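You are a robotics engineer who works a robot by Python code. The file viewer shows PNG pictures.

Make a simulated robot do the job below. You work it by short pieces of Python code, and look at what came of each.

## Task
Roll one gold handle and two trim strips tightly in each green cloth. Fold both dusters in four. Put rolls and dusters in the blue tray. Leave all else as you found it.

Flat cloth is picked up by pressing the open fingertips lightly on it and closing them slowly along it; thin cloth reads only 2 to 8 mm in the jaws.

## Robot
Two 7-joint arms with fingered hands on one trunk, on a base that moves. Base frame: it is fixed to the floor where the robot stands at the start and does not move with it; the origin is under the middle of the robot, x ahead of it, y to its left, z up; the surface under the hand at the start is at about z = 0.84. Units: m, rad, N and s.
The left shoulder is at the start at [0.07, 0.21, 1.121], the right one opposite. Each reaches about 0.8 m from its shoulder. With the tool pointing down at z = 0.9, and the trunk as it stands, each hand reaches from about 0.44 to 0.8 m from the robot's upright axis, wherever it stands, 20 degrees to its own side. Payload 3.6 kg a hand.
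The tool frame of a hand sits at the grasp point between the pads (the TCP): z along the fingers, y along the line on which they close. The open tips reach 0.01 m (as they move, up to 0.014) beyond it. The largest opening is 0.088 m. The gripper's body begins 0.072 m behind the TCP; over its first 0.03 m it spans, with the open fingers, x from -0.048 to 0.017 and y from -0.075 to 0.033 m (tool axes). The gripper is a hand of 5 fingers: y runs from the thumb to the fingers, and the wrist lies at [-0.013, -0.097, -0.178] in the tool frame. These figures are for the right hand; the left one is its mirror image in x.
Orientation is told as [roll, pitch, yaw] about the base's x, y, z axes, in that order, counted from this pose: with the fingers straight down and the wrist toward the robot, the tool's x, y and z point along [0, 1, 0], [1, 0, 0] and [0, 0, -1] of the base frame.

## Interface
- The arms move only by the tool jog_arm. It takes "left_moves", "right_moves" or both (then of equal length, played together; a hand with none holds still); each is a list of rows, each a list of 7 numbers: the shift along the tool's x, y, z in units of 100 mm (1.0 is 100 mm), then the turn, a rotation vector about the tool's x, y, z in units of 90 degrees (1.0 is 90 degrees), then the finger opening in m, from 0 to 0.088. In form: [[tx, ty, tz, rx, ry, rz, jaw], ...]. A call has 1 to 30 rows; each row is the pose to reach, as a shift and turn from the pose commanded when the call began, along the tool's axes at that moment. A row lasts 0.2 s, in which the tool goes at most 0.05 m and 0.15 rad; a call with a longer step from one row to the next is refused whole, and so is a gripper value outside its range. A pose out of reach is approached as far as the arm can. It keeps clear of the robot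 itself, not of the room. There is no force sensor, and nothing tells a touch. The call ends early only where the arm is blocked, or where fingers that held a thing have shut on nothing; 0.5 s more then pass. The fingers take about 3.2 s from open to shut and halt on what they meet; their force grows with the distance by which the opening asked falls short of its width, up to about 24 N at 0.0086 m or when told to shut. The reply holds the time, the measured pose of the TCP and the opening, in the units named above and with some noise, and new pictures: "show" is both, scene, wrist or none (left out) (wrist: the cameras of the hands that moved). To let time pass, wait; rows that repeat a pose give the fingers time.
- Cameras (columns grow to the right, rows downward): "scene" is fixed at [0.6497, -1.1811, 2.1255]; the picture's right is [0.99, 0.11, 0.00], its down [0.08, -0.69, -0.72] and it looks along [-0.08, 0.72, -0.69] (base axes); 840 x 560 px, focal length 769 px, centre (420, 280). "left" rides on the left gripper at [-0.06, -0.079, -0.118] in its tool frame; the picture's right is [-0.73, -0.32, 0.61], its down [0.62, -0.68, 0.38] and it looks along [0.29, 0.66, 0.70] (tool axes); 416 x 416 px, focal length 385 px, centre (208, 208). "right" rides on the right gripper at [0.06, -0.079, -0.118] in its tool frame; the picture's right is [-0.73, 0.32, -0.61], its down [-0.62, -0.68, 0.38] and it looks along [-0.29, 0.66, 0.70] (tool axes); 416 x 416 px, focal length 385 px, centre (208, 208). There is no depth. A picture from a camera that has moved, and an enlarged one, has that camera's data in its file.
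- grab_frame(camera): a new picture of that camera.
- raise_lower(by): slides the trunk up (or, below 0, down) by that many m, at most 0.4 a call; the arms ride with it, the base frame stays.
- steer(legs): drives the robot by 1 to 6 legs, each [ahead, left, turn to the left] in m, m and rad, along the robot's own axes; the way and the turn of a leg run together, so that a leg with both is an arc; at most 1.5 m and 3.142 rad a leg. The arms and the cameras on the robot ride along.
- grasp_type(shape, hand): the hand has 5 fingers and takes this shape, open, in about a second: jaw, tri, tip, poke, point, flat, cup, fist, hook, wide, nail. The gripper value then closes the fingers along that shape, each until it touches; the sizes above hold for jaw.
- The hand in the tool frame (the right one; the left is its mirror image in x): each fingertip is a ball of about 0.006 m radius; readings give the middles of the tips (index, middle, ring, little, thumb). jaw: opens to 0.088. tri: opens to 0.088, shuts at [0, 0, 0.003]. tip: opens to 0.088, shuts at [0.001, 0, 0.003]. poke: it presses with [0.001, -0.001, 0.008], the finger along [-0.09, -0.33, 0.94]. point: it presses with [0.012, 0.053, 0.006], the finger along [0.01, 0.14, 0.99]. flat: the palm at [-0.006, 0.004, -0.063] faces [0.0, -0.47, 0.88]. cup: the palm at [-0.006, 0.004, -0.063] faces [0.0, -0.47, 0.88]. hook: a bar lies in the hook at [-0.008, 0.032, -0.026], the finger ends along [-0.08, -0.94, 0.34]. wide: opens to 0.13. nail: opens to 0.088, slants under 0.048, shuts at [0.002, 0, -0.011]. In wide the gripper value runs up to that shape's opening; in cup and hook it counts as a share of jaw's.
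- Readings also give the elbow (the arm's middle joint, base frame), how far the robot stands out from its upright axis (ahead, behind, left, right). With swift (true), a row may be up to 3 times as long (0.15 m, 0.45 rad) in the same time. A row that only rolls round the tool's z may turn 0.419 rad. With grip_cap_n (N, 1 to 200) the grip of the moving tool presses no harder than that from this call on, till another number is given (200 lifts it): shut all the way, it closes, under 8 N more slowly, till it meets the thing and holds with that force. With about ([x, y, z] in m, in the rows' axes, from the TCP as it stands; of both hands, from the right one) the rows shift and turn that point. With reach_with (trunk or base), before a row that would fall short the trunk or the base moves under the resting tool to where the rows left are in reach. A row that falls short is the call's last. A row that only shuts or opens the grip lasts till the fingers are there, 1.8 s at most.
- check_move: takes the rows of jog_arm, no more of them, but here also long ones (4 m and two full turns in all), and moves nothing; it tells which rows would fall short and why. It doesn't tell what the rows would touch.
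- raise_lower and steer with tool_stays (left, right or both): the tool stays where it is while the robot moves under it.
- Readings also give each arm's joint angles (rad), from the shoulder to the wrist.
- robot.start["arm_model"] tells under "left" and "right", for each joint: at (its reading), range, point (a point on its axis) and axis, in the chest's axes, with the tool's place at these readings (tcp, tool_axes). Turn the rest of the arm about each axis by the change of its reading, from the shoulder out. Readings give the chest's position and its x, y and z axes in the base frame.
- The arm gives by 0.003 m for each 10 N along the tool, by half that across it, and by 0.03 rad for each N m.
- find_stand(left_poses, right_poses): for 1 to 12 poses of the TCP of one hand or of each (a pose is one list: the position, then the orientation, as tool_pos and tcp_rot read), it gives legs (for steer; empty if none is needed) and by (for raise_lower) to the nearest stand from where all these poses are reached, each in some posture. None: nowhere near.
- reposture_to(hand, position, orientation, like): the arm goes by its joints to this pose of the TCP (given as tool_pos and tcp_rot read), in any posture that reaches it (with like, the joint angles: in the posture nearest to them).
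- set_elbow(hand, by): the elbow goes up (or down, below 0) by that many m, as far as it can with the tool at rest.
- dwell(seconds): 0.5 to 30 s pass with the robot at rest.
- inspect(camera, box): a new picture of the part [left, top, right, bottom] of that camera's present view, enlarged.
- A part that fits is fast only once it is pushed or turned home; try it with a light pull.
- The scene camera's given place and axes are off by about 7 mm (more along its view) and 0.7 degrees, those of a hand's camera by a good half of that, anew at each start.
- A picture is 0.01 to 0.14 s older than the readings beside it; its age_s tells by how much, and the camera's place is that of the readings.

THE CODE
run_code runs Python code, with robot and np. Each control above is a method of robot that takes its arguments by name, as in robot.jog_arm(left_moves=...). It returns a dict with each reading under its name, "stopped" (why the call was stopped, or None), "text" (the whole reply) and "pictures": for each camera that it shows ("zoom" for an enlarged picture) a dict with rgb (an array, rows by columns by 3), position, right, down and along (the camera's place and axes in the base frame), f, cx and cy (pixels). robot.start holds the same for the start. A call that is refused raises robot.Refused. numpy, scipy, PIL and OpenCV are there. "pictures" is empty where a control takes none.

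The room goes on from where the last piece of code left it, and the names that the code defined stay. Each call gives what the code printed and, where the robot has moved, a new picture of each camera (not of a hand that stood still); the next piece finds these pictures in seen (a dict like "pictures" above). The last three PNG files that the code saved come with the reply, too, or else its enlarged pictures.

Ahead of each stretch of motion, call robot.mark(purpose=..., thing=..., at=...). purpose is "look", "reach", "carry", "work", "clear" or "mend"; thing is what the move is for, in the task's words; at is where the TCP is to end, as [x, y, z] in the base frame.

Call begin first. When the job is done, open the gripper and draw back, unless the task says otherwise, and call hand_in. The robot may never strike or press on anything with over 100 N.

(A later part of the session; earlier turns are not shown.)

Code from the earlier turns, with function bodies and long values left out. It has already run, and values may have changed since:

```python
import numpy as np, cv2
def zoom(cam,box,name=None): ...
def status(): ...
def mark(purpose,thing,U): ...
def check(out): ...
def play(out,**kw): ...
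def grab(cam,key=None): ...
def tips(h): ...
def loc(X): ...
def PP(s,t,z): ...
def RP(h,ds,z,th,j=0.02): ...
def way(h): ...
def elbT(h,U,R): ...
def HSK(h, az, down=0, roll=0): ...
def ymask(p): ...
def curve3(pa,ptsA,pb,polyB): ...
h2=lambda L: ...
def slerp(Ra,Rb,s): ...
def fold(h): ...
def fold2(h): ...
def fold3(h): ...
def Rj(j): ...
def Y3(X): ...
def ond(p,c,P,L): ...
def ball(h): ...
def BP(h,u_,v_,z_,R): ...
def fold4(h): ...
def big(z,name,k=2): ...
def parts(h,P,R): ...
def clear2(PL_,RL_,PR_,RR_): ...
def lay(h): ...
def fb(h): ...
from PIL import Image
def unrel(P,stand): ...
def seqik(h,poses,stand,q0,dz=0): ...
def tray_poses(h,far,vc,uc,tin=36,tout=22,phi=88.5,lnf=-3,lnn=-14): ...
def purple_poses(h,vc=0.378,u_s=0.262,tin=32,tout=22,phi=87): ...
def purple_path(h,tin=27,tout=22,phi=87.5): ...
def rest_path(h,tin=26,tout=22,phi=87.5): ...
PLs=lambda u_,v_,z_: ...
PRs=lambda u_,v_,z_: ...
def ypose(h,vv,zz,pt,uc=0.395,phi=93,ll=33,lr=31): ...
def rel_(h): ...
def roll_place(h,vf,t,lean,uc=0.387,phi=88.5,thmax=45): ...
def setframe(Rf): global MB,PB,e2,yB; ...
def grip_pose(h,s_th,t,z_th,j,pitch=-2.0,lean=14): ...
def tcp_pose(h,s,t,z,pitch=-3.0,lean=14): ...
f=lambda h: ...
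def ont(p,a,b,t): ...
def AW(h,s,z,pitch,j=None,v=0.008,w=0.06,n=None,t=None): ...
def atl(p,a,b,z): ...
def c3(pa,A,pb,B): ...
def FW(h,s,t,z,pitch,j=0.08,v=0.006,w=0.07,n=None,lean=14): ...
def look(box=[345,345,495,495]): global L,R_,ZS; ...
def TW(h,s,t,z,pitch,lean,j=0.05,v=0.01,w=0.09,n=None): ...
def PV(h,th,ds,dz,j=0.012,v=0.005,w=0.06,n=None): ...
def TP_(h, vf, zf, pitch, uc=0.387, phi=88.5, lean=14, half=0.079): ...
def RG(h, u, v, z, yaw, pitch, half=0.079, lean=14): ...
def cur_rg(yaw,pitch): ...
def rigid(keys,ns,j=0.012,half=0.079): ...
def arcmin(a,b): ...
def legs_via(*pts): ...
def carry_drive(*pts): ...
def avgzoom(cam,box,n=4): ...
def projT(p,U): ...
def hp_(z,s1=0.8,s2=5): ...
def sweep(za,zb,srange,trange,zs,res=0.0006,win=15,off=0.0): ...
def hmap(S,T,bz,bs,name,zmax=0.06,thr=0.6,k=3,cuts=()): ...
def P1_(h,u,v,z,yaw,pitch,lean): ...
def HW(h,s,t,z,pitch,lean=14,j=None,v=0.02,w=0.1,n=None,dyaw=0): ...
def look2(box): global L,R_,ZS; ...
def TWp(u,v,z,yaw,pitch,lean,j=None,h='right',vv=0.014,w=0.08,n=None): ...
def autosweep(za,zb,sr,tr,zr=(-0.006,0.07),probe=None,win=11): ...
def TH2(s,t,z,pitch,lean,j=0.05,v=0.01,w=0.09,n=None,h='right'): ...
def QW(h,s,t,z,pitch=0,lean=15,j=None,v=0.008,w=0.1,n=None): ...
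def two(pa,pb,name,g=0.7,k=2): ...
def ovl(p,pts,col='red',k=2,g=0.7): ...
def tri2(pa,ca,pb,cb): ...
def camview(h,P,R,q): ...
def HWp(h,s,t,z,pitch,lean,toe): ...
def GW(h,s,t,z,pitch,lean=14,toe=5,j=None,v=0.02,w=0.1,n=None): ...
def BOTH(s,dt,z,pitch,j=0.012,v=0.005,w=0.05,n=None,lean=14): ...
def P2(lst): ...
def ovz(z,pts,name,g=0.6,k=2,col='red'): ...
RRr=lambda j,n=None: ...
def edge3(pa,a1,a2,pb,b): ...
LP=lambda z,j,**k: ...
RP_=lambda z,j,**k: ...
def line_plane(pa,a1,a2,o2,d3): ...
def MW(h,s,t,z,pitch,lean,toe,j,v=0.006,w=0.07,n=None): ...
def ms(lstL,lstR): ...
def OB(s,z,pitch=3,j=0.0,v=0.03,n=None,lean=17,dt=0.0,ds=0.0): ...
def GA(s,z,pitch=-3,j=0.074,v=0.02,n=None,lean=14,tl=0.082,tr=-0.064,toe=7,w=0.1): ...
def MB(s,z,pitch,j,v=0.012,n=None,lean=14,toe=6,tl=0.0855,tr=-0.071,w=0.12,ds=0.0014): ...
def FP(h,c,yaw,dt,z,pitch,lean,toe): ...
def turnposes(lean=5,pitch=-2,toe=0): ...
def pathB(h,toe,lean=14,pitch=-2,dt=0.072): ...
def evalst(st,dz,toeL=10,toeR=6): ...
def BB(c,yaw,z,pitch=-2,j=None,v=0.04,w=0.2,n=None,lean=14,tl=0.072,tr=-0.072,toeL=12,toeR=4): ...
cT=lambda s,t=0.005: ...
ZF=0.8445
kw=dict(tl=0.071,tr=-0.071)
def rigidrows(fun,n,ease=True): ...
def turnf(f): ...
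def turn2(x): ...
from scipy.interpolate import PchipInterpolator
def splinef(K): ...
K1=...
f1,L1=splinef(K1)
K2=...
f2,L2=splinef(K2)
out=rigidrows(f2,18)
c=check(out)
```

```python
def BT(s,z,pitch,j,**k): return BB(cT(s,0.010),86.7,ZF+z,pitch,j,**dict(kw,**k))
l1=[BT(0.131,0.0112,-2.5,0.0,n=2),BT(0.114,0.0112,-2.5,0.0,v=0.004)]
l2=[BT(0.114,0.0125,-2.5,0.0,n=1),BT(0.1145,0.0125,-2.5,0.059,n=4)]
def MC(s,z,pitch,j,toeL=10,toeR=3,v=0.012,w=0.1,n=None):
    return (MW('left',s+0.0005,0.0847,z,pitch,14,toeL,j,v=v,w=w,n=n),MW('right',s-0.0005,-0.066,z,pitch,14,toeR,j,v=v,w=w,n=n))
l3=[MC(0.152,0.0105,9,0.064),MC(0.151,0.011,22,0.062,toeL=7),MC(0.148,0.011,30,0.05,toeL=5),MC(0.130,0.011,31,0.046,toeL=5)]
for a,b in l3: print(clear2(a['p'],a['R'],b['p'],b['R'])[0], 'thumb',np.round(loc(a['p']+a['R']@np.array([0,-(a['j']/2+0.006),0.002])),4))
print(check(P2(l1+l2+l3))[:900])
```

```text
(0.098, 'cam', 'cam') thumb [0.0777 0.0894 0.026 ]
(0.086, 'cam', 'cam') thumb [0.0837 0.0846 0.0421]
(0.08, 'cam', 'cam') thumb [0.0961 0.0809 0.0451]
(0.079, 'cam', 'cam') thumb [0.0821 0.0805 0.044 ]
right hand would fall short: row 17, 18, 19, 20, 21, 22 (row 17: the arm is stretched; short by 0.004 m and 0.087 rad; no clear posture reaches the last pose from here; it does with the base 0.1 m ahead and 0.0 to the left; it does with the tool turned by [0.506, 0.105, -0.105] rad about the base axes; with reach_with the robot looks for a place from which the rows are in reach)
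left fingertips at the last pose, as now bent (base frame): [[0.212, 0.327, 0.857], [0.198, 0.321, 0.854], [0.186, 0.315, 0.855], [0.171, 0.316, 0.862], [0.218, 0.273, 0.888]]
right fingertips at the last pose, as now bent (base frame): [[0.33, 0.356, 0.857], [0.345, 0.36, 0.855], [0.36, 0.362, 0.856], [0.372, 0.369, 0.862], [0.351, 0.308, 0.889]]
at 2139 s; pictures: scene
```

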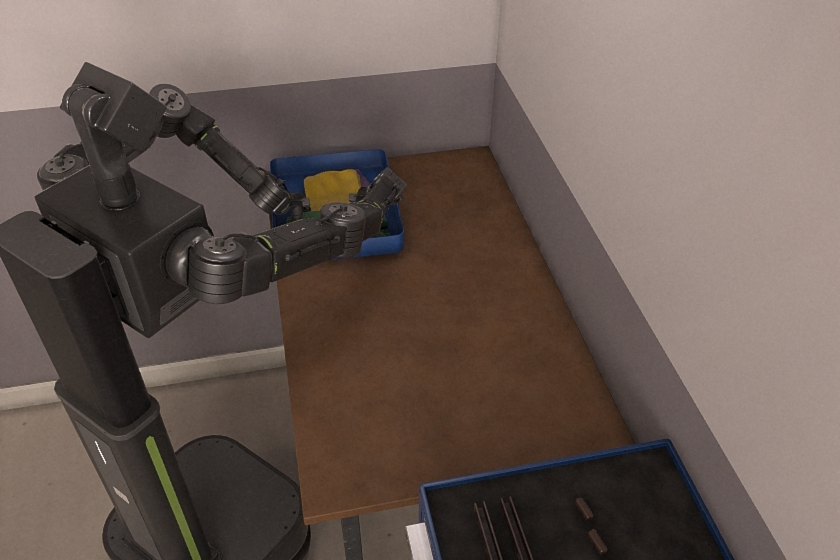

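```python
l1=[BT(0.131,0.0112,-2.5,0.0,n=2),BT(0.1125,0.0112,-2.5,0.0,v=0.004)]
out=P2(l1); c=check(out); print(c[:60])
play(out); status()
for h in ('left','right'): print(np.round([loc(x) for x in tips(h)],4))
pl=grab('left'); pr=grab('right'); two(pl,pr,'a.png')
l2=[BT(0.1125,0.0128,-2.5,0.0,n=1),BT(0.1165,0.0128,-2.5,0.060,n=4)]
def MC(s,z,pitch,j,toeL=10,toeR=3,leanR=14,tR=-0.066,tL=0.0847,v=0.012,w=0.1,n=None):
    return (MW('left',s+0.0005,tL,z,pitch,14,toeL,j,v=v,w=w,n=n),MW('right',s-0.0005,tR,z,pitch,leanR,toeR,j,v=v,w=w,n=n))
for pit,ln,toe,tR in [(20,14,3,-0.066),(20,8,0,-0.072),(23,6,-2,-0.076),(20,10,-6,-0.074)]:
    l3=[MC(0.151,0.0105,8,0.064),MC(0.149,0.011,pit,0.066,toeL=10,toeR=toe,leanR=ln,tR=tR,tL=0.09),MC(0.132,0.011,pit,0.08,toeL=10,toeR=toe,leanR=ln,tR=tR,tL=0.09)]
    a,b=l3[1]
    print(pit,ln,toe,clear2(a['p'],a['R'],b['p'],b['R'])[0],np.round(loc(a['p']+a['R']@np.array([0,-(a['j']/2+0.006),0.002])),4),check(P2(l2+l3))[:130].replace('\n',' '))
```

```text
every row is in reach
left fingertips at the last pose, as n
t 2141.2 stopped None stand [-0.082 -0.176] 41.8 chest z 1.2041
  left [0.2924 0.2216 0.8564] [ 74.9  -2.2 -13.9] w 0.0484 err mm [-1.2  0.6  0.7] 0.4 q [ 1.6   0.28 -2.21  1.73  0.73 -1.22  2.5 ] elb [0.02 0.27 1.2 ]
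  right [0.4349 0.2137 0.8564] [90.7 -2.4 14. ] w 0.048 err mm [-0.5  0.9  0.7] 0.1 q [ 1.29  0.29 -1.67  0.76  2.14 -0.74 -0.65] elb [ 0.37 -0.14  1.12]
[[0.1442 0.0705 0.012 ]
 [0.146  0.0845 0.0082]
 [0.1459 0.098  0.0068]
 [0.1468 0.1126 0.014 ]
 [0.0836 0.0857 0.0079]]
[[ 0.1434 -0.052   0.0116]
 [ 0.1454 -0.0661  0.0075]
 [ 0.1442 -0.0818  0.0071]
 [ 0.1439 -0.0955  0.0138]
 [ 0.0837 -0.0586  0.0075]]
20 14 3 (0.096, 'cam', 'cam') [0.0771 0.0943 0.0411] right hand would fall short: row 9, 10, 11 (row 9: the arm is stretched; short by 0.002 m and 0.052 rad; another posture of the ar
20 8 0 (0.085, 'cam', 'cam') [0.0771 0.0943 0.0411] every row is in reach left fingertips at the last pose, as now bent (base frame): [[0.208, 0.31, 0.863], [0.194, 0.305, 0.861], [0
23 6 -2 (0.081, 'cam', 'cam') [0.0787 0.094  0.0448] right hand would fall short: row 10 (row 10: the arm is stretched; short by 0.005 m and 0.122 rad; another posture of the arm reac
20 10 -6 (0.085, 'cam', 'cam') [0.0771 0.0943 0.0411] every row is in reach left fingertips at the last pose, as now bent (base frame): [[0.208, 0.31, 0.863], [0.194, 0.305, 0.861], [0
at 2142 s; pictures: scene, right, left, a.png
```

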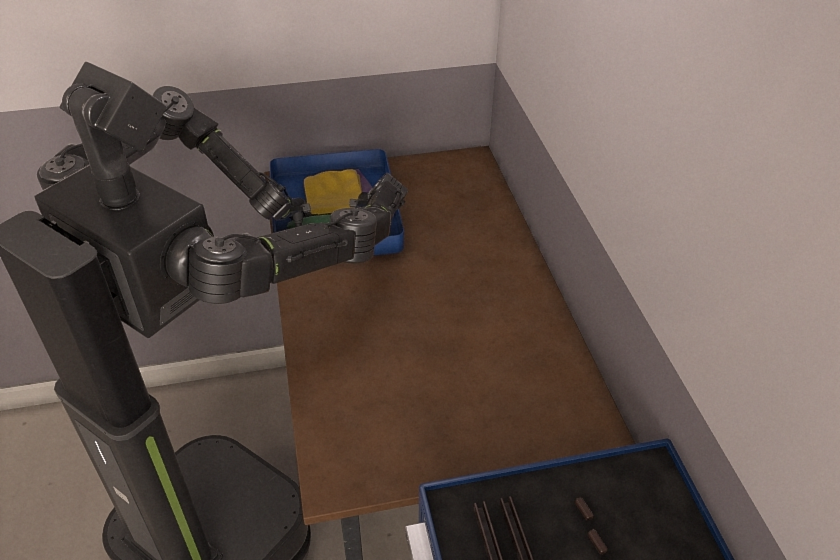

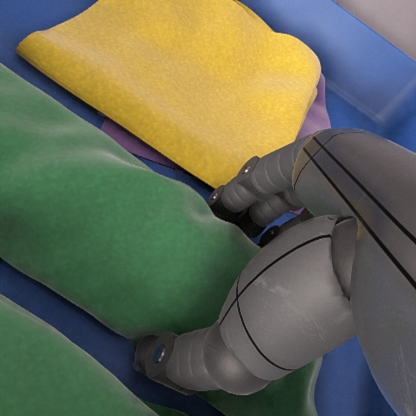

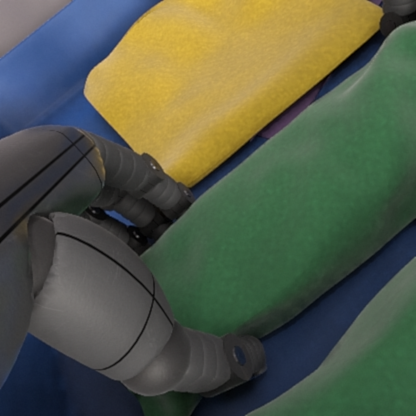

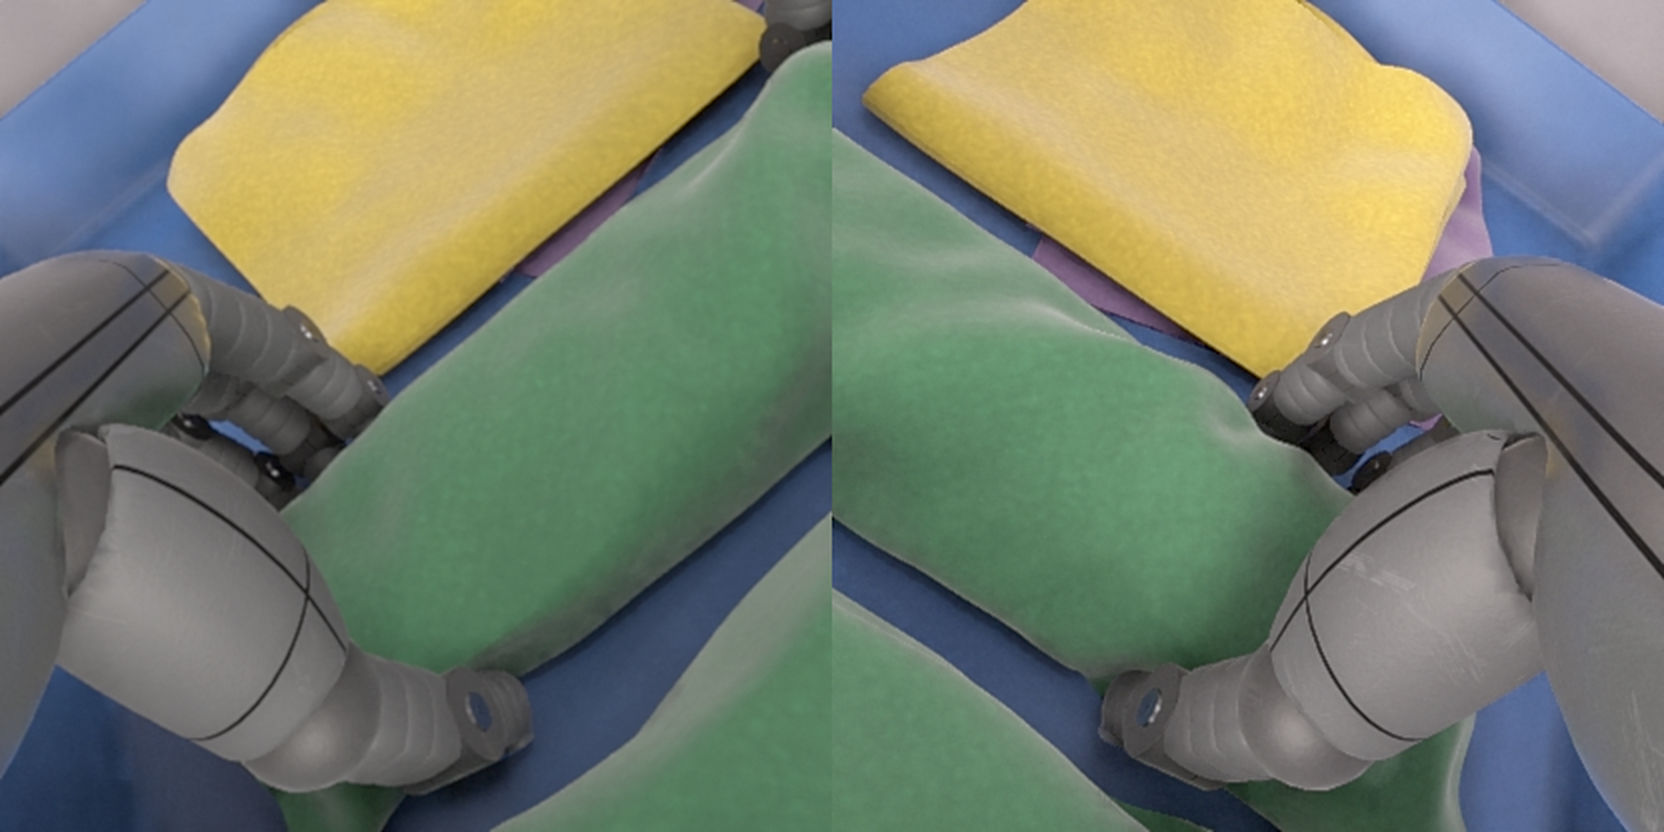

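```python
mark('clear','green roll (second cloth): let go',PP(0.115,0.01,0.027))
l2=[BT(0.1125,0.0128,-2.5,0.0,n=1),BT(0.1140,0.0128,-2.5,0.062,n=4)]
l3=[MC(0.152,0.0105,8,0.066,leanR=12,toeR=2,tR=-0.068),MC(0.151,0.011,20,0.068,toeL=10,toeR=0,leanR=8,tR=-0.072,tL=0.088)]
out=P2(l2+l3); c=check(out); print(c[:200])
if c.startswith('every row'):
    play(out); status()
    for h in ('left','right'): print(np.round([loc(x) for x in tips(h)],4))
    pl=grab('left'); pr=grab('right'); two(pl,pr,'a.png')
```

```text
right hand would fall short: row 10 (row 10: the arm is stretched; short by 0.002 m and 0.052 rad; the last pose is in reach with the trunk moved by -0.05 m; with reach_with the robot looks for a plac
at 2142 s; pictures: scene
```

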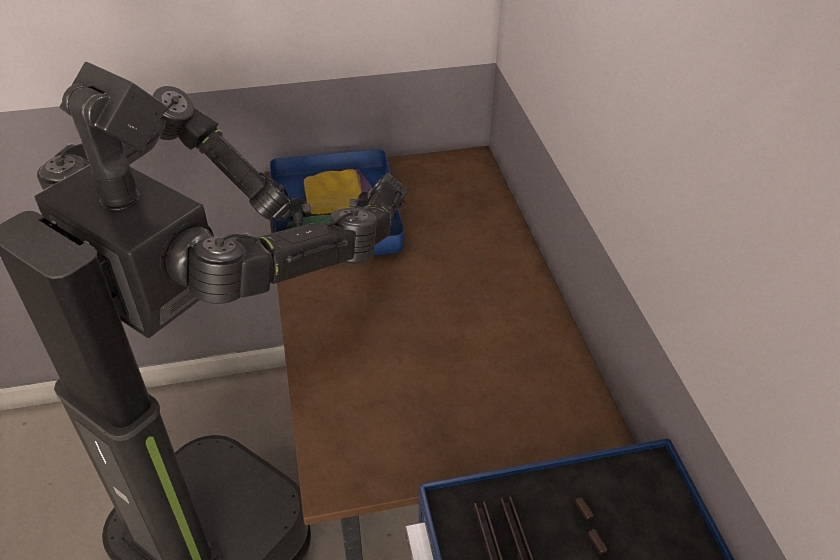

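```python
l3=[MC(0.152,0.0108,8,0.066,leanR=11,toeR=0,tR=-0.068),MC(0.150,0.012,18.5,0.068,toeL=10,toeR=-4,leanR=8,tR=-0.072,tL=0.088)]
a,b=l3[-1]; print(clear2(a['p'],a['R'],b['p'],b['R'])[0])
out=P2(l2+l3); c=check(out); print(c[:200])
if c.startswith('every row'):
    play(out); status()
    for h in ('left','right'): print(np.round([loc(x) for x in tips(h)],4))
    pl=grab('left'); pr=grab('right'); two(pl,pr,'a.png')
```

```text
(0.079, 'cam', 'cam')
every row is in reach
left fingertips at the last pose, as now bent (base frame): [[0.205, 0.333, 0.862], [0.191, 0.329, 0.859], [0.178, 0.324, 0.859], [0.164, 0.325, 0.867], [0.207, 0.273, 0.882]]
ri
t 2148.6 stopped None stand [-0.082 -0.176] 41.8 chest z 1.2041
  left [0.2869 0.2226 0.8741] [ 76.8  18.3 -14.2] w 0.0685 err mm [-1.2  0.2 -0.4] 0.3 q [ 1.62  0.42 -2.08  1.66  1.12 -1.02  2.19] elb [-0.02  0.29  1.2 ]
  right [0.4351 0.2162 0.8737] [82.8 18.7  7.9] w 0.0707 err mm [-0.4  2.2  0. ] 0.2 q [ 1.4   0.01 -1.86  0.42  2.   -1.03 -0.34] elb [ 0.32 -0.07  1.14]
[[0.1498 0.0754 0.0152]
 [0.1514 0.0895 0.0131]
 [0.1532 0.1038 0.0121]
 [0.1594 0.1191 0.0205]
 [0.0744 0.0941 0.0404]]
[[ 0.1531 -0.0578  0.0127]
 [ 0.1523 -0.0715  0.012 ]
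 [ 0.151  -0.0859  0.0134]
 [ 0.1542 -0.0989  0.0235]
 [ 0.0765 -0.0577  0.0393]]
at 2149 s; pictures: scene, right, left, a.png
```

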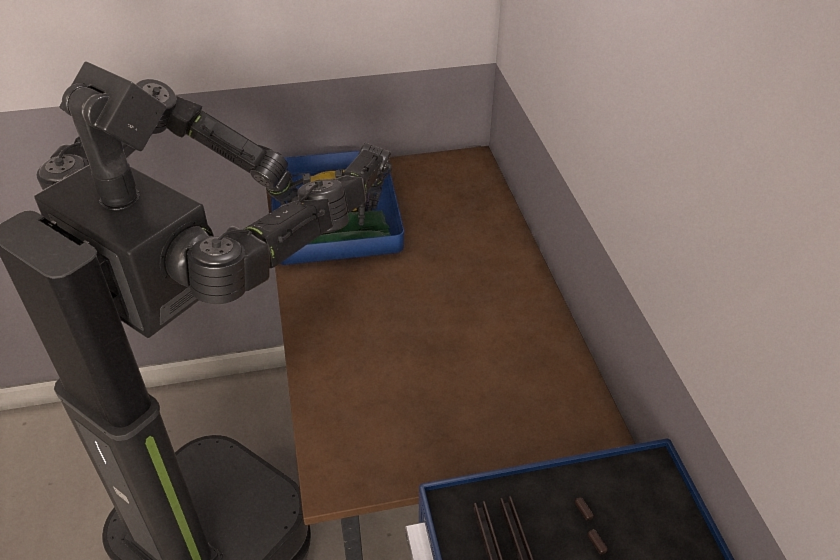

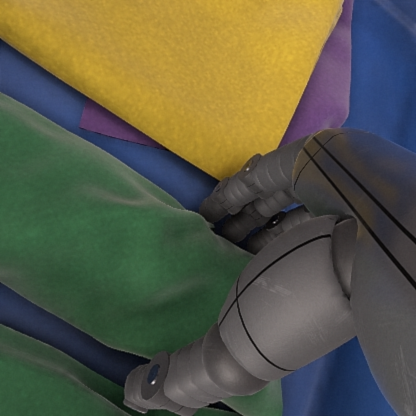

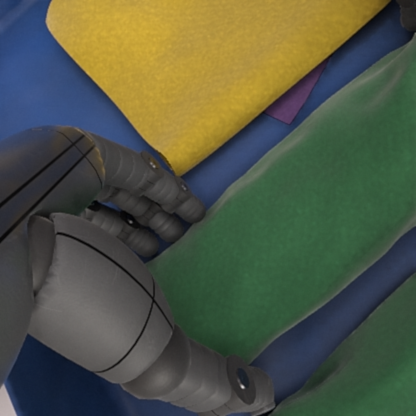

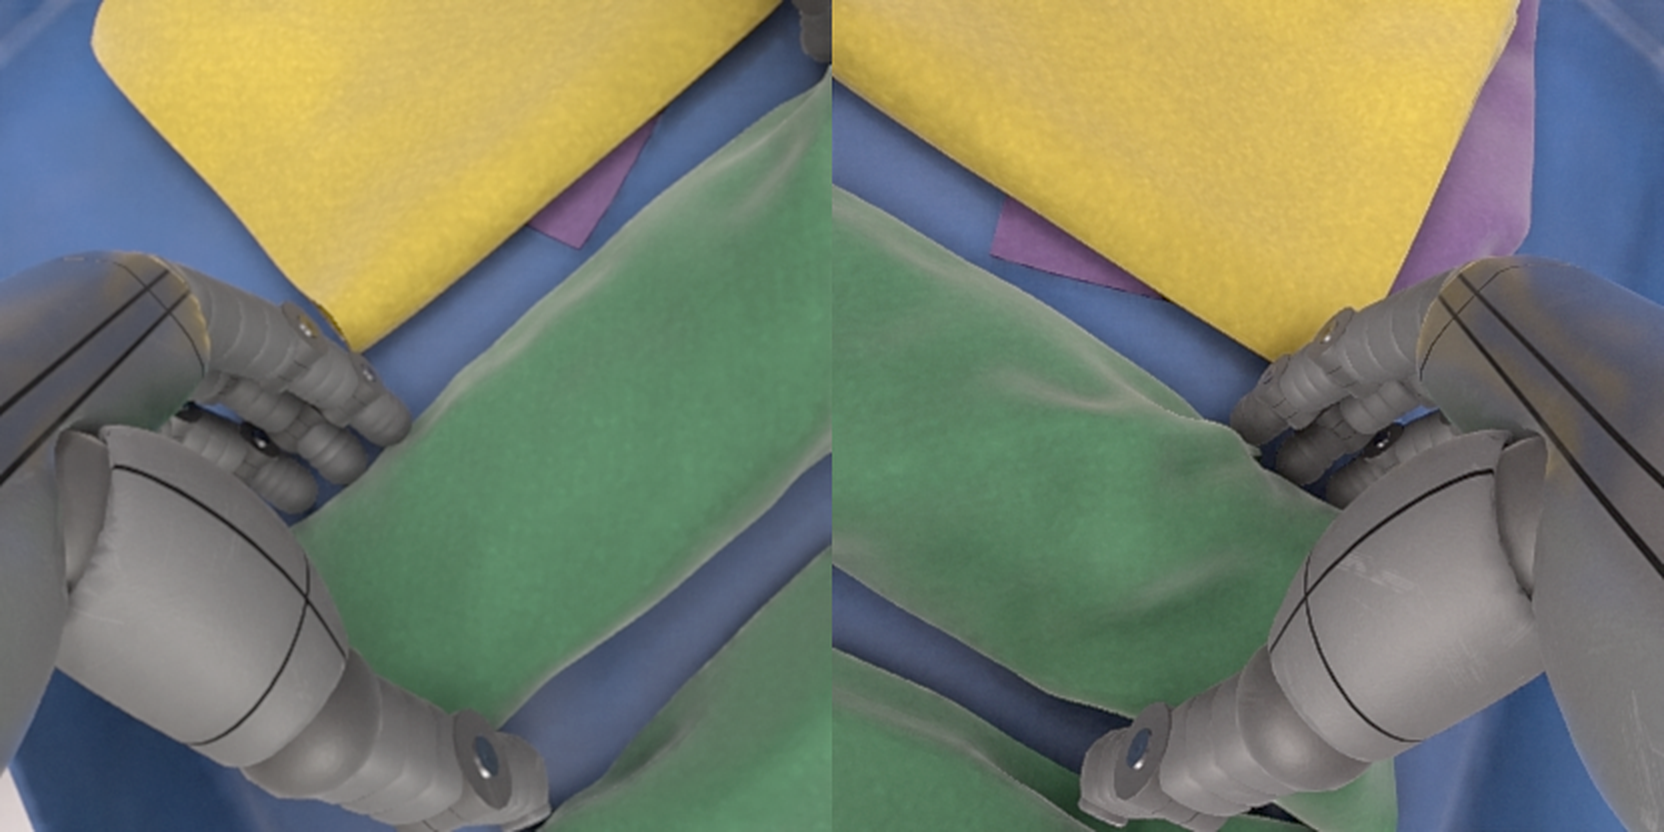

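```python
ms([('B front',(300,522),0.012),('B front',(470,360),0.012),('B front',(680,180),0.012),('B rear',(505,720),0.01),('B rear',(700,565),0.01),('B rear',(830,452),0.01),('A front',(600,780),0.012),('A front',(720,660),0.012),('A front',(830,548),0.012)],
   [('B front',(836,183),0.012),('B front',(1050,305),0.012),('B front',(1340,510),0.012),('B rear',(836,568),0.01),('B rear',(1045,690),0.01),('A front',(836,648),0.01),('A front',(1080,775),0.004)])
l4=[MC(0.139,0.0115,22,0.064,toeL=10,toeR=-3,leanR=9,tR=-0.072,tL=0.088,v=0.004),MC(0.129,0.011,25,0.060,toeL=9,toeR=-2,leanR=10,tR=-0.072,tL=0.088,v=0.003)]
for a,b in l4: print(clear2(a['p'],a['R'],b['p'],b['R'])[0],np.round(loc(a['p']+a['R']@np.array([0,-(a['j']/2+0.006),0.002])),4))
out=P2(l4); c=check(out); print(c[:200])
```

```text
L B front [0.1444 0.1061 0.012 ]
L B front [0.1484 0.052  0.012 ]
L B front [ 0.1494 -0.0108  0.012 ]
L B rear [0.0833 0.0942 0.01  ]
L B rear [0.083  0.0445 0.01  ]
L B rear [0.0842 0.0108 0.01  ]
L A front [0.0645 0.0856 0.012 ]
L A front [0.0677 0.0539 0.012 ]
L A front [0.0709 0.0246 0.012 ]
R B front [0.1475 0.0429 0.012 ]
R B front [ 0.1494 -0.0049  0.012 ]
R B front [ 0.1438 -0.0859  0.012 ]
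R B rear [0.0832 0.0012 0.01  ]
R B rear [ 0.0802 -0.044   0.01  ]
R A front [ 0.0712 -0.0066  0.01  ]
R A front [ 0.0688 -0.0596  0.004 ]
(0.081, 'cam', 'cam') [0.07   0.0918 0.0433]
(0.082, 'cam', 'cam') [0.0653 0.0897 0.0447]
right hand would fall short: row 5, 6 (row 5: the arm is stretched; short by 0.003 m and 0.035 rad; the last pose is in reach with the trunk moved by -0.05 m; with reach_with the robot looks for a pla
at 2149 s; pictures: scene
```

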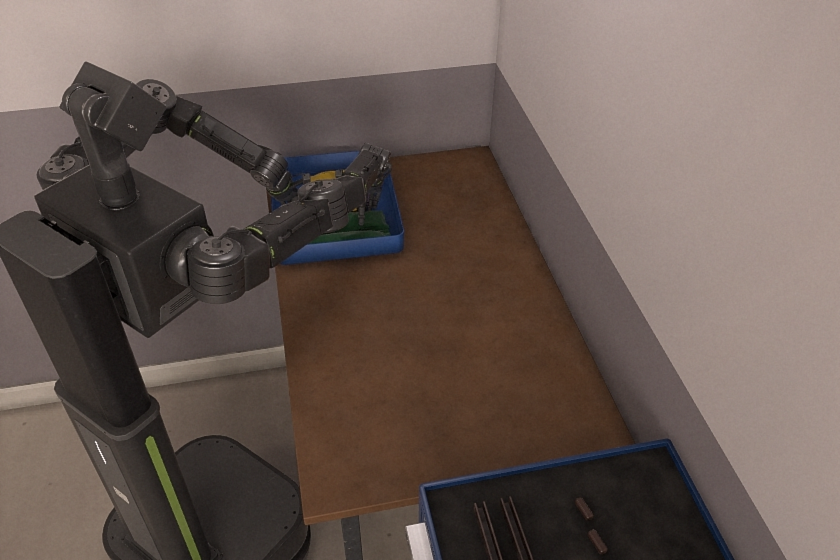

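```python
l4=[MC(0.139,0.0118,20,0.068,toeL=10,toeR=-4,leanR=8,tR=-0.072,tL=0.088,v=0.004),MC(0.126,0.0115,22,0.068,toeL=10,toeR=-4,leanR=8,tR=-0.072,tL=0.088,v=0.003)]
for a,b in l4: print(clear2(a['p'],a['R'],b['p'],b['R'])[0],np.round(loc(a['p']+a['R']@np.array([0,-(a['j']/2+0.006),0.002])),4))
out=P2(l4); c=check(out); print(c[:100])
rim0=zoom('scene',[315,190,410,262],'z1.png')
if c.startswith('every row'):
    mark('carry','green roll (second cloth): slide against the first',PP(0.09,0.01,0.028))
    play(out); status()
    for h in ('left','right'): print(np.round([loc(x) for x in tips(h)],4))
    pl=grab('left'); pr=grab('right'); two(pl,pr,'a.png')
    rim1=zoom('scene',[315,190,410,262],'z2.png')
```

```text
(0.079, 'cam', 'cam') [0.0652 0.0926 0.0426]
(0.078, 'cam', 'cam') [0.0533 0.0924 0.0448]
every row is in reach
left fingertips at the last pose, as now bent (base frame): [[0.211, 0.317, 0.
t 2151.7 stopped None stand [-0.082 -0.176] 41.8 chest z 1.2041
  left [0.286  0.2003 0.8751] [ 76.9  21.8 -14.2] w 0.0685 err mm [-1.   0.8 -1.1] 0.4 q [ 1.62  0.4  -2.07  1.68  1.18 -1.01  2.2 ] elb [-0.01  0.29  1.2 ]
  right [0.4338 0.1918 0.8753] [82.9 22.   8.2] w 0.0713 err mm [-0.5  0.6 -0.1] 0.2 q [ 1.44  0.12 -1.89  0.63  1.96 -1.04 -0.22] elb [ 0.35 -0.1   1.16]
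[[0.1266 0.0753 0.0139]
 [0.1281 0.0894 0.0118]
 [0.1297 0.1037 0.0109]
 [0.1365 0.1189 0.0191]
 [0.0528 0.0936 0.0438]]
[[ 0.1276 -0.0577  0.0122]
 [ 0.1279 -0.0721  0.0123]
 [ 0.1266 -0.0861  0.012 ]
 [ 0.1293 -0.0989  0.0226]
 [ 0.0527 -0.0579  0.0431]]
at 2152 s; pictures: scene, right, left, z1.png, a.png, z2.png
```

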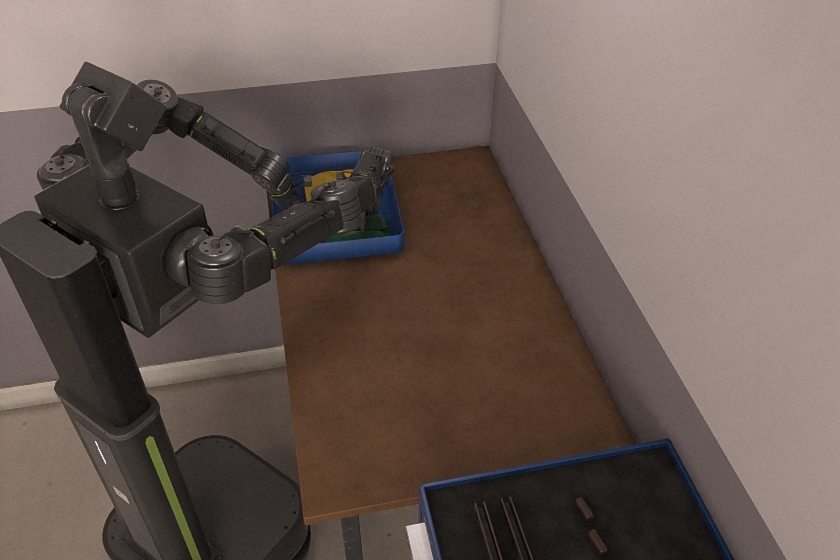

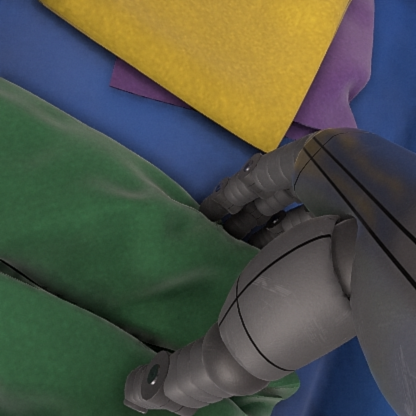

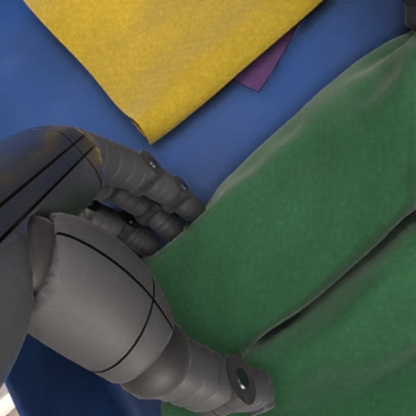

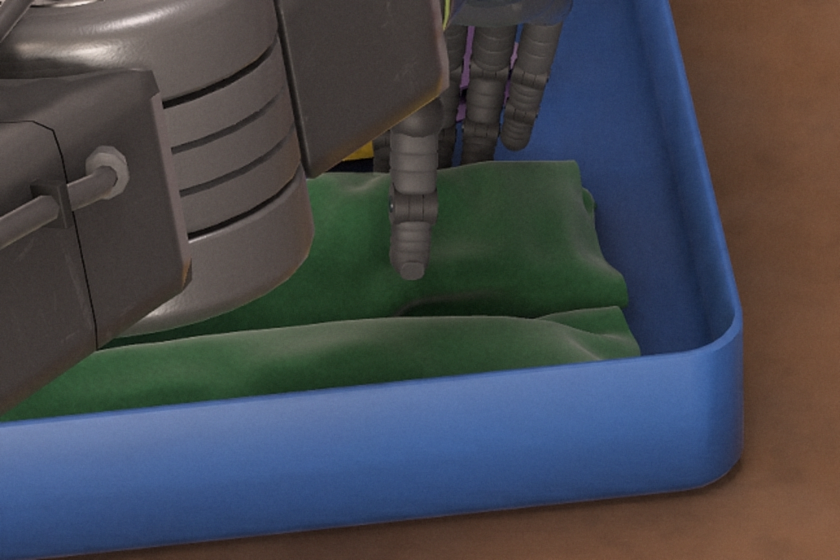

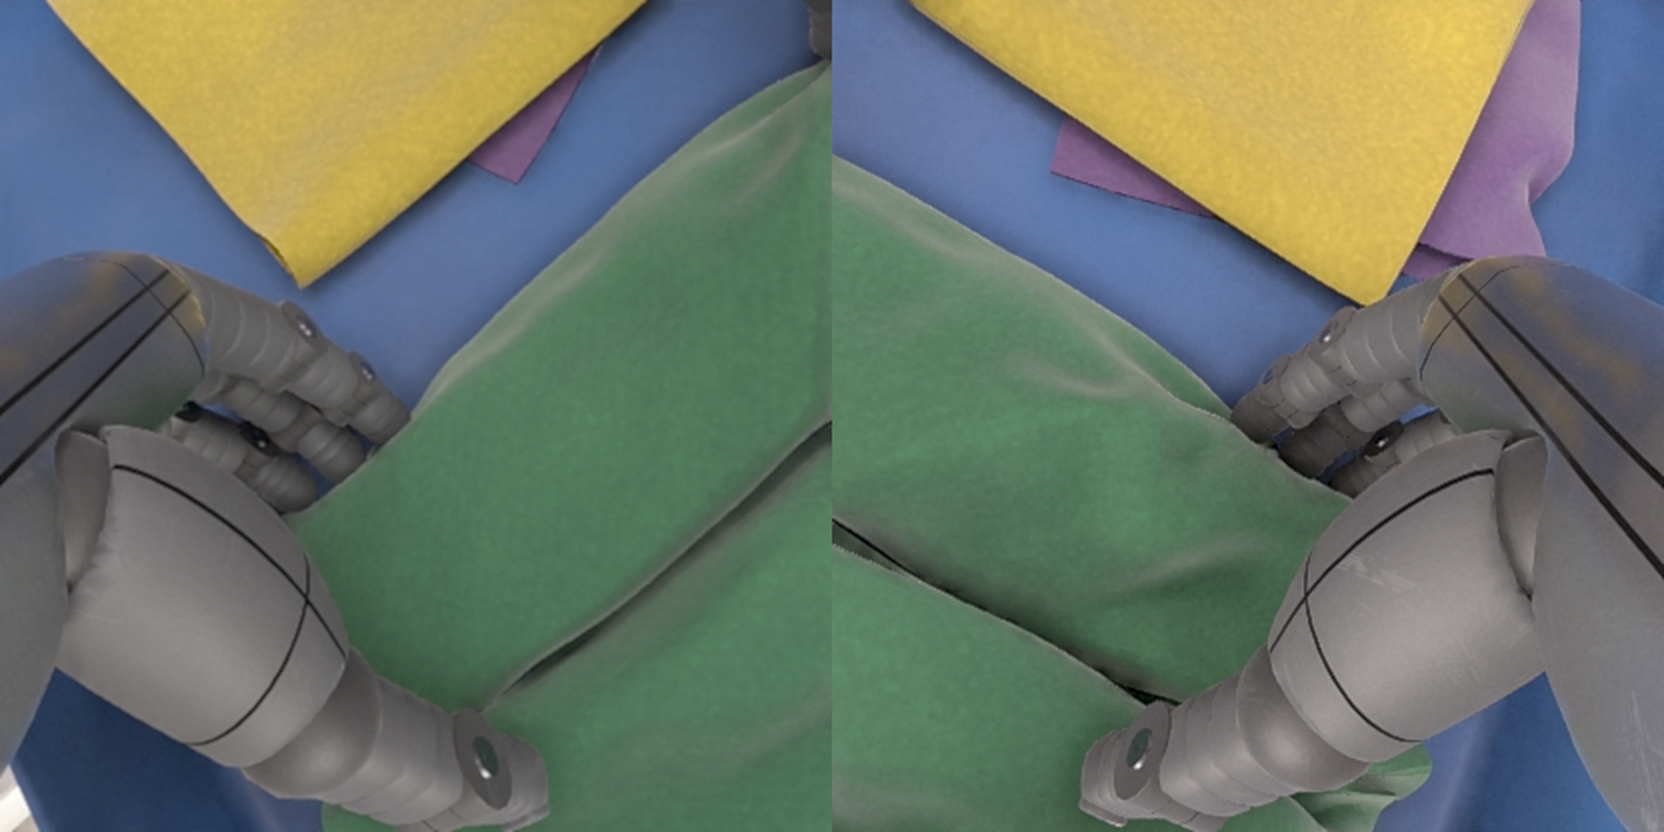

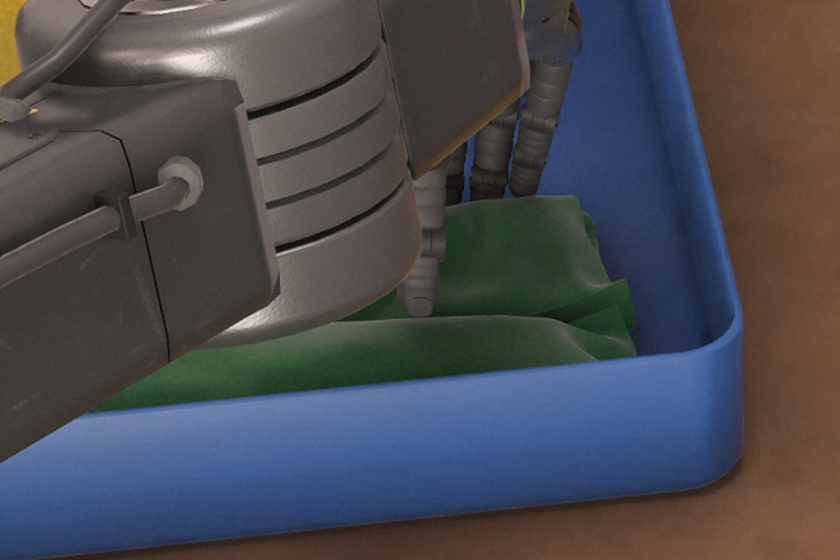

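```python
ms([('B front',(300,510),0.012),('B front',(450,360),0.012),('B front',(680,150),0.012),('seam',(520,685),0.012),('seam',(700,545),0.012),('seam',(830,425),0.012)],[('B front',(836,157),0.012),('B front',(1050,275),0.012),('B front',(1350,495),0.012),('seam',(836,522),0.012),('seam',(1140,697),0.015)])
mark('clear','green roll (second cloth)',PP(0.06,0.01,0.16))
l5=[MC(0.136,0.016,20,0.07,toeL=10,toeR=-4,leanR=8,tR=-0.072,tL=0.088,v=0.008),MC(0.136,0.055,20,0.074,toeL=10,toeR=-2,leanR=10,tR=-0.074,tL=0.09,v=0.025),
    (GW('left',0.07,0.092,0.15,22,14,8,0.085,v=0.035),GW('right',0.07,-0.072,0.15,22,14,0,0.085,v=0.035))]
for a,b in l5: print(clear2(a['p'],a['R'],b['p'],b['R'])[0])
out=P2(l5); c=check(out); print(c[:200])
if c.startswith('every row'):
    play(out); status()
    pl=grab('left'); pr=grab('right'); two(pl,pr,'a.png')
```

```text
L B front [0.1232 0.1041 0.012 ]
L B front [0.1278 0.0552 0.012 ]
L B front [ 0.131  -0.0154  0.012 ]
L seam [0.0633 0.0873 0.012 ]
L seam [0.0626 0.0414 0.012 ]
L seam [0.0648 0.0065 0.012 ]
R B front [0.1269 0.0464 0.012 ]
R B front [ 0.1298 -0.0012  0.012 ]
R B front [ 0.1226 -0.0862  0.012 ]
R seam [0.0647 0.0063 0.012 ]
R seam [ 0.0615 -0.0613  0.015 ]
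(0.079, 'cam', 'cam')
(0.09, 'cam', 'cam')
(0.108, 'cam', 'cam')
every row is in reach
left fingertips at the last pose, as now bent (base frame): [[0.209, 0.296, 0.978], [0.196, 0.293, 0.975], [0.182, 0.291, 0.974], [0.165, 0.293, 0.983], [0.214, 0.22, 1.007]]
rig
t 2154.3 stopped None stand [-0.082 -0.176] 41.8 chest z 1.204
  left [0.2796 0.1794 0.9934] [ 78.7  21.8 -14.4] w 0.0806 err mm [-0.6  0.2 -1.1] 0.4 q [ 1.85  0.45 -1.95  1.84  1.39 -1.2   2.21] elb [-0.03  0.29  1.27]
  right [0.4432 0.1693 0.9945] [86.8 22.1 14.1] w 0.0853 err mm [-0.7 -0.4  0. ] 0.2 q [ 1.66  0.26 -1.87  0.8   2.1  -1.23 -0.22] elb [ 0.37 -0.13  1.22]
at 2154 s; pictures: scene, right, left, a.png
```

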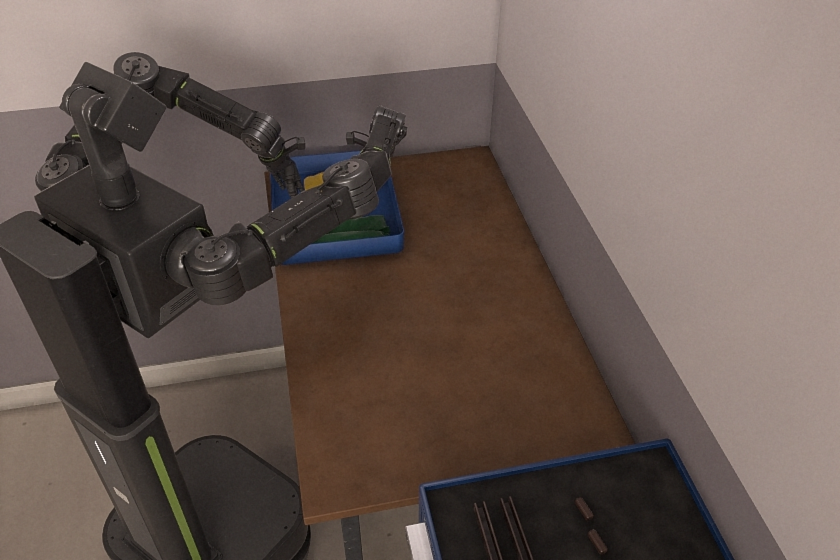

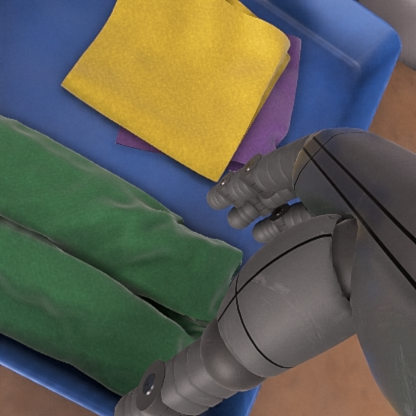

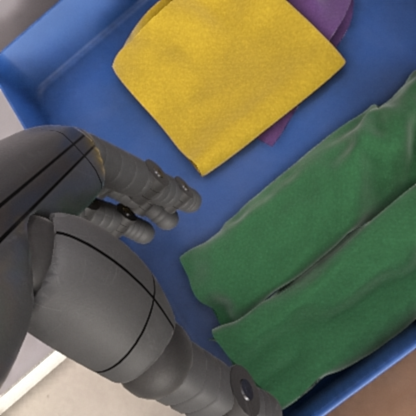

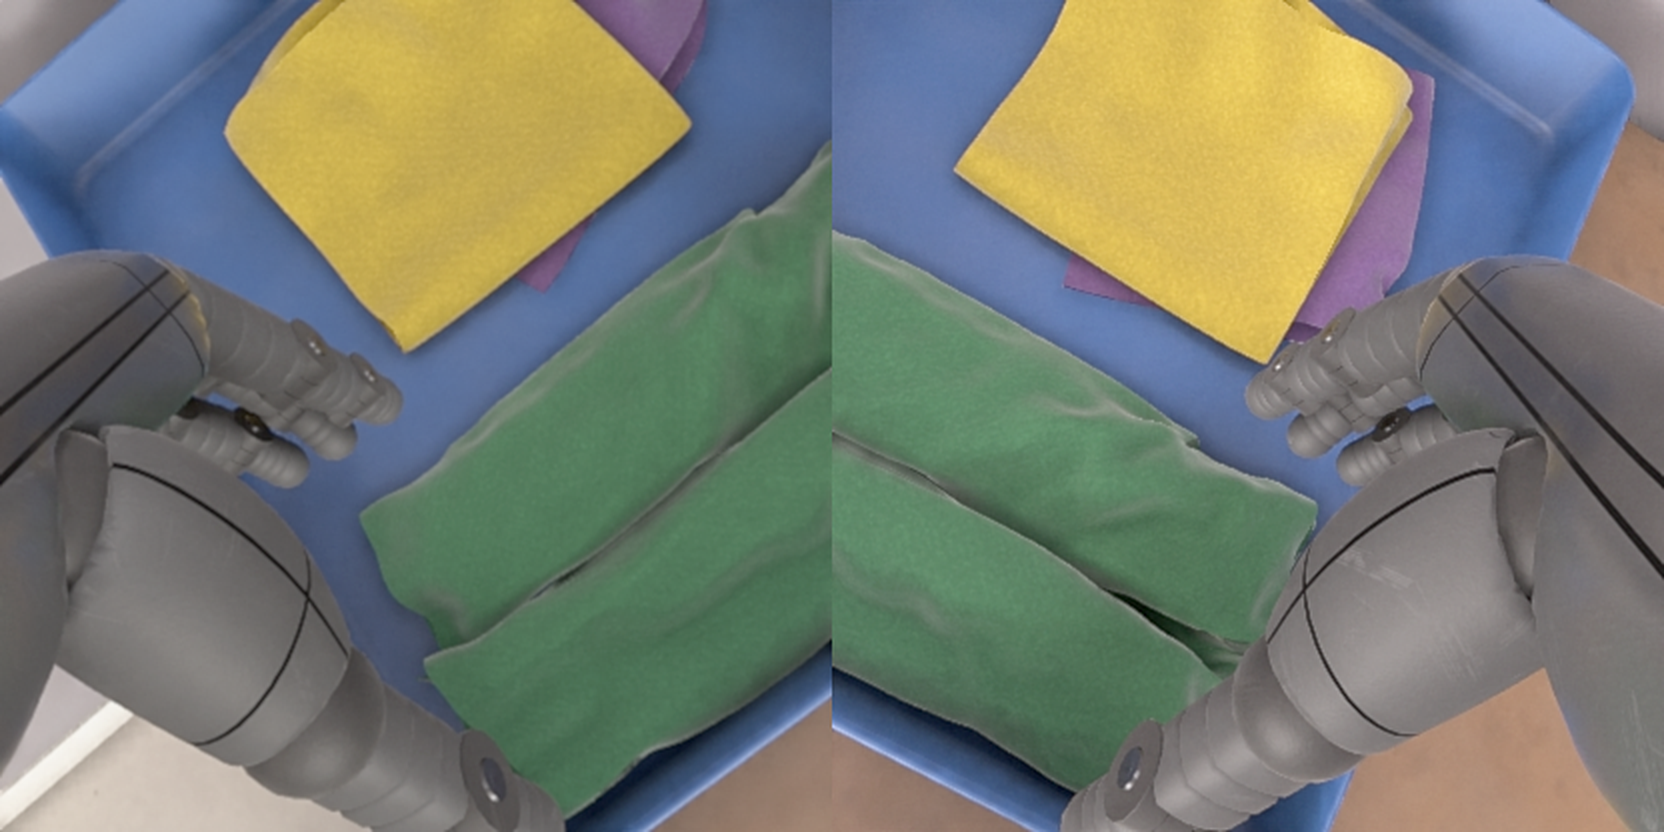

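```python
za=avgzoom('left',[166,130,416,380],3); zb=avgzoom('right',[0,130,250,380],3)
r=autosweep(za,zb,(-0.005,0.145),(-0.08,0.09),zr=(-0.004,0.05))
hmap(*r,'b.png',zmax=0.045,thr=0.5,k=3,cuts=(0.04,0.015,-0.01,-0.035))
z1=zoom('left',[160,230,300,370],'z1.png')
z2=zoom('scene',[300,190,410,262],'z2.png')
```

```text
match [ 0.5755 -0.0012]
at 2154 s; pictures: b.png, z1.png, z2.png
```

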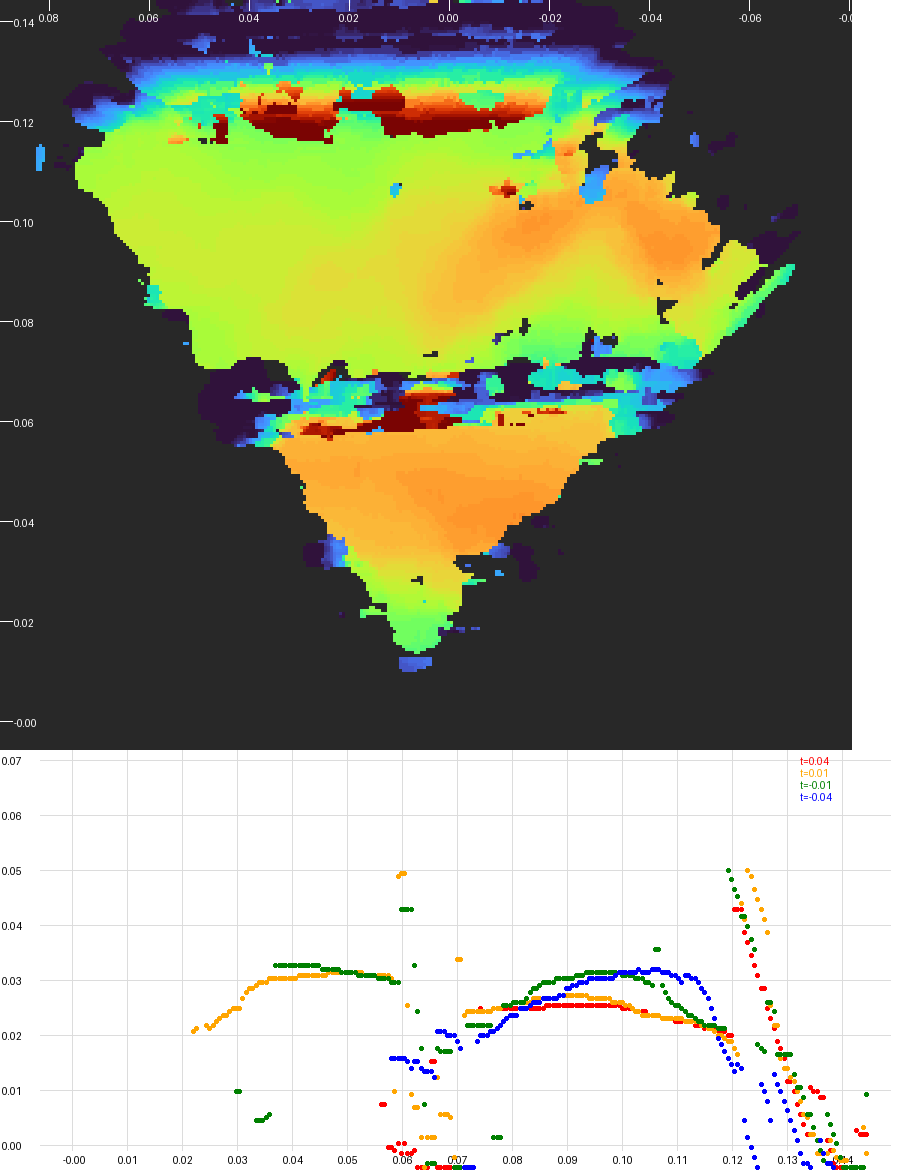

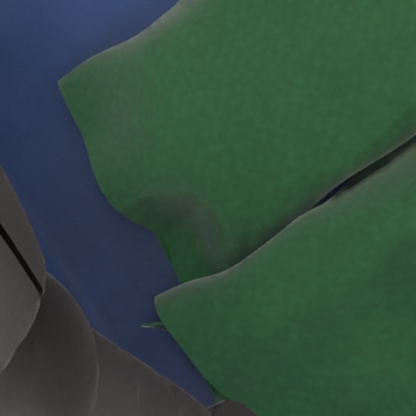

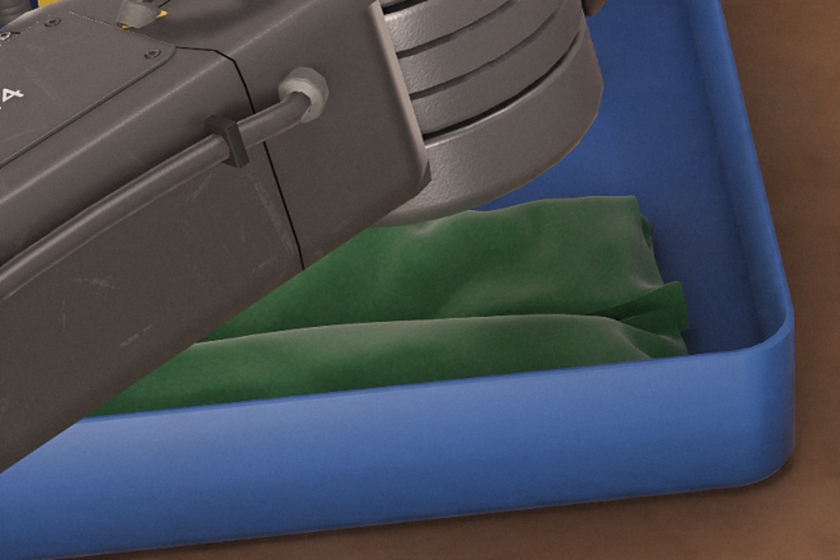

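```python
mark('clear','rolls and dusters in the blue tray',np.array([0.40,-0.11,1.01]))
lst=[BB((0.385,0.04),62,1.005,22,0.088,v=0.035,w=0.11,toeL=8,toeR=2,tl=0.085,tr=-0.085),BB((0.40,-0.11),30,1.01,18,0.088,v=0.035,w=0.11,toeL=6,toeR=2,tl=0.09,tr=-0.09)]
for a,b in lst: print(clear2(a['p'],a['R'],b['p'],b['R'])[0])
out=P2(lst); c=check(out); print(c[:200])
if c.startswith('every row'):
    play(out); status()
    z2=zoom('scene',[255,135,425,275],'z2.png')
    s0=robot.start['pictures']['scene']['rgb']; s1=grab('scene')['rgb']
    Image.fromarray(np.vstack([s0,s1])).save('a.png')
```

```text
(0.115, 'cam', 'cam')
(0.126, 'cam', 'cam')
every row is in reach
left fingertips at the last pose, as now bent (base frame): [[0.382, 0.107, 0.994], [0.373, 0.119, 0.99], [0.363, 0.128, 0.989], [0.354, 0.142, 1.002], [0.312, 0.05, 1.023]]
righ
t 2158.0 stopped None stand [-0.082 -0.176] 41.8 chest z 1.2052
  left [ 0.3541 -0.0325  1.0107] [ 23.9  17.9 -14. ] w 0.0856 err mm [-0.9 -0.5  0.7] 0.2 q [ 1.77 -0.02 -1.78  1.59  1.46 -1.08  1.49] elb [0.08 0.2  1.26]
  right [ 0.4451 -0.1889  1.0104] [32.1 18.  14.3] w 0.0859 err mm [ 0.1 -0.9  0.4] 0.3 q [ 2.1   1.7  -2.07  2.18  1.48 -1.23  0.8 ] elb [ 0.31 -0.52  1.19]
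at 2158 s; pictures: scene, right, left, z2.png, a.png
```

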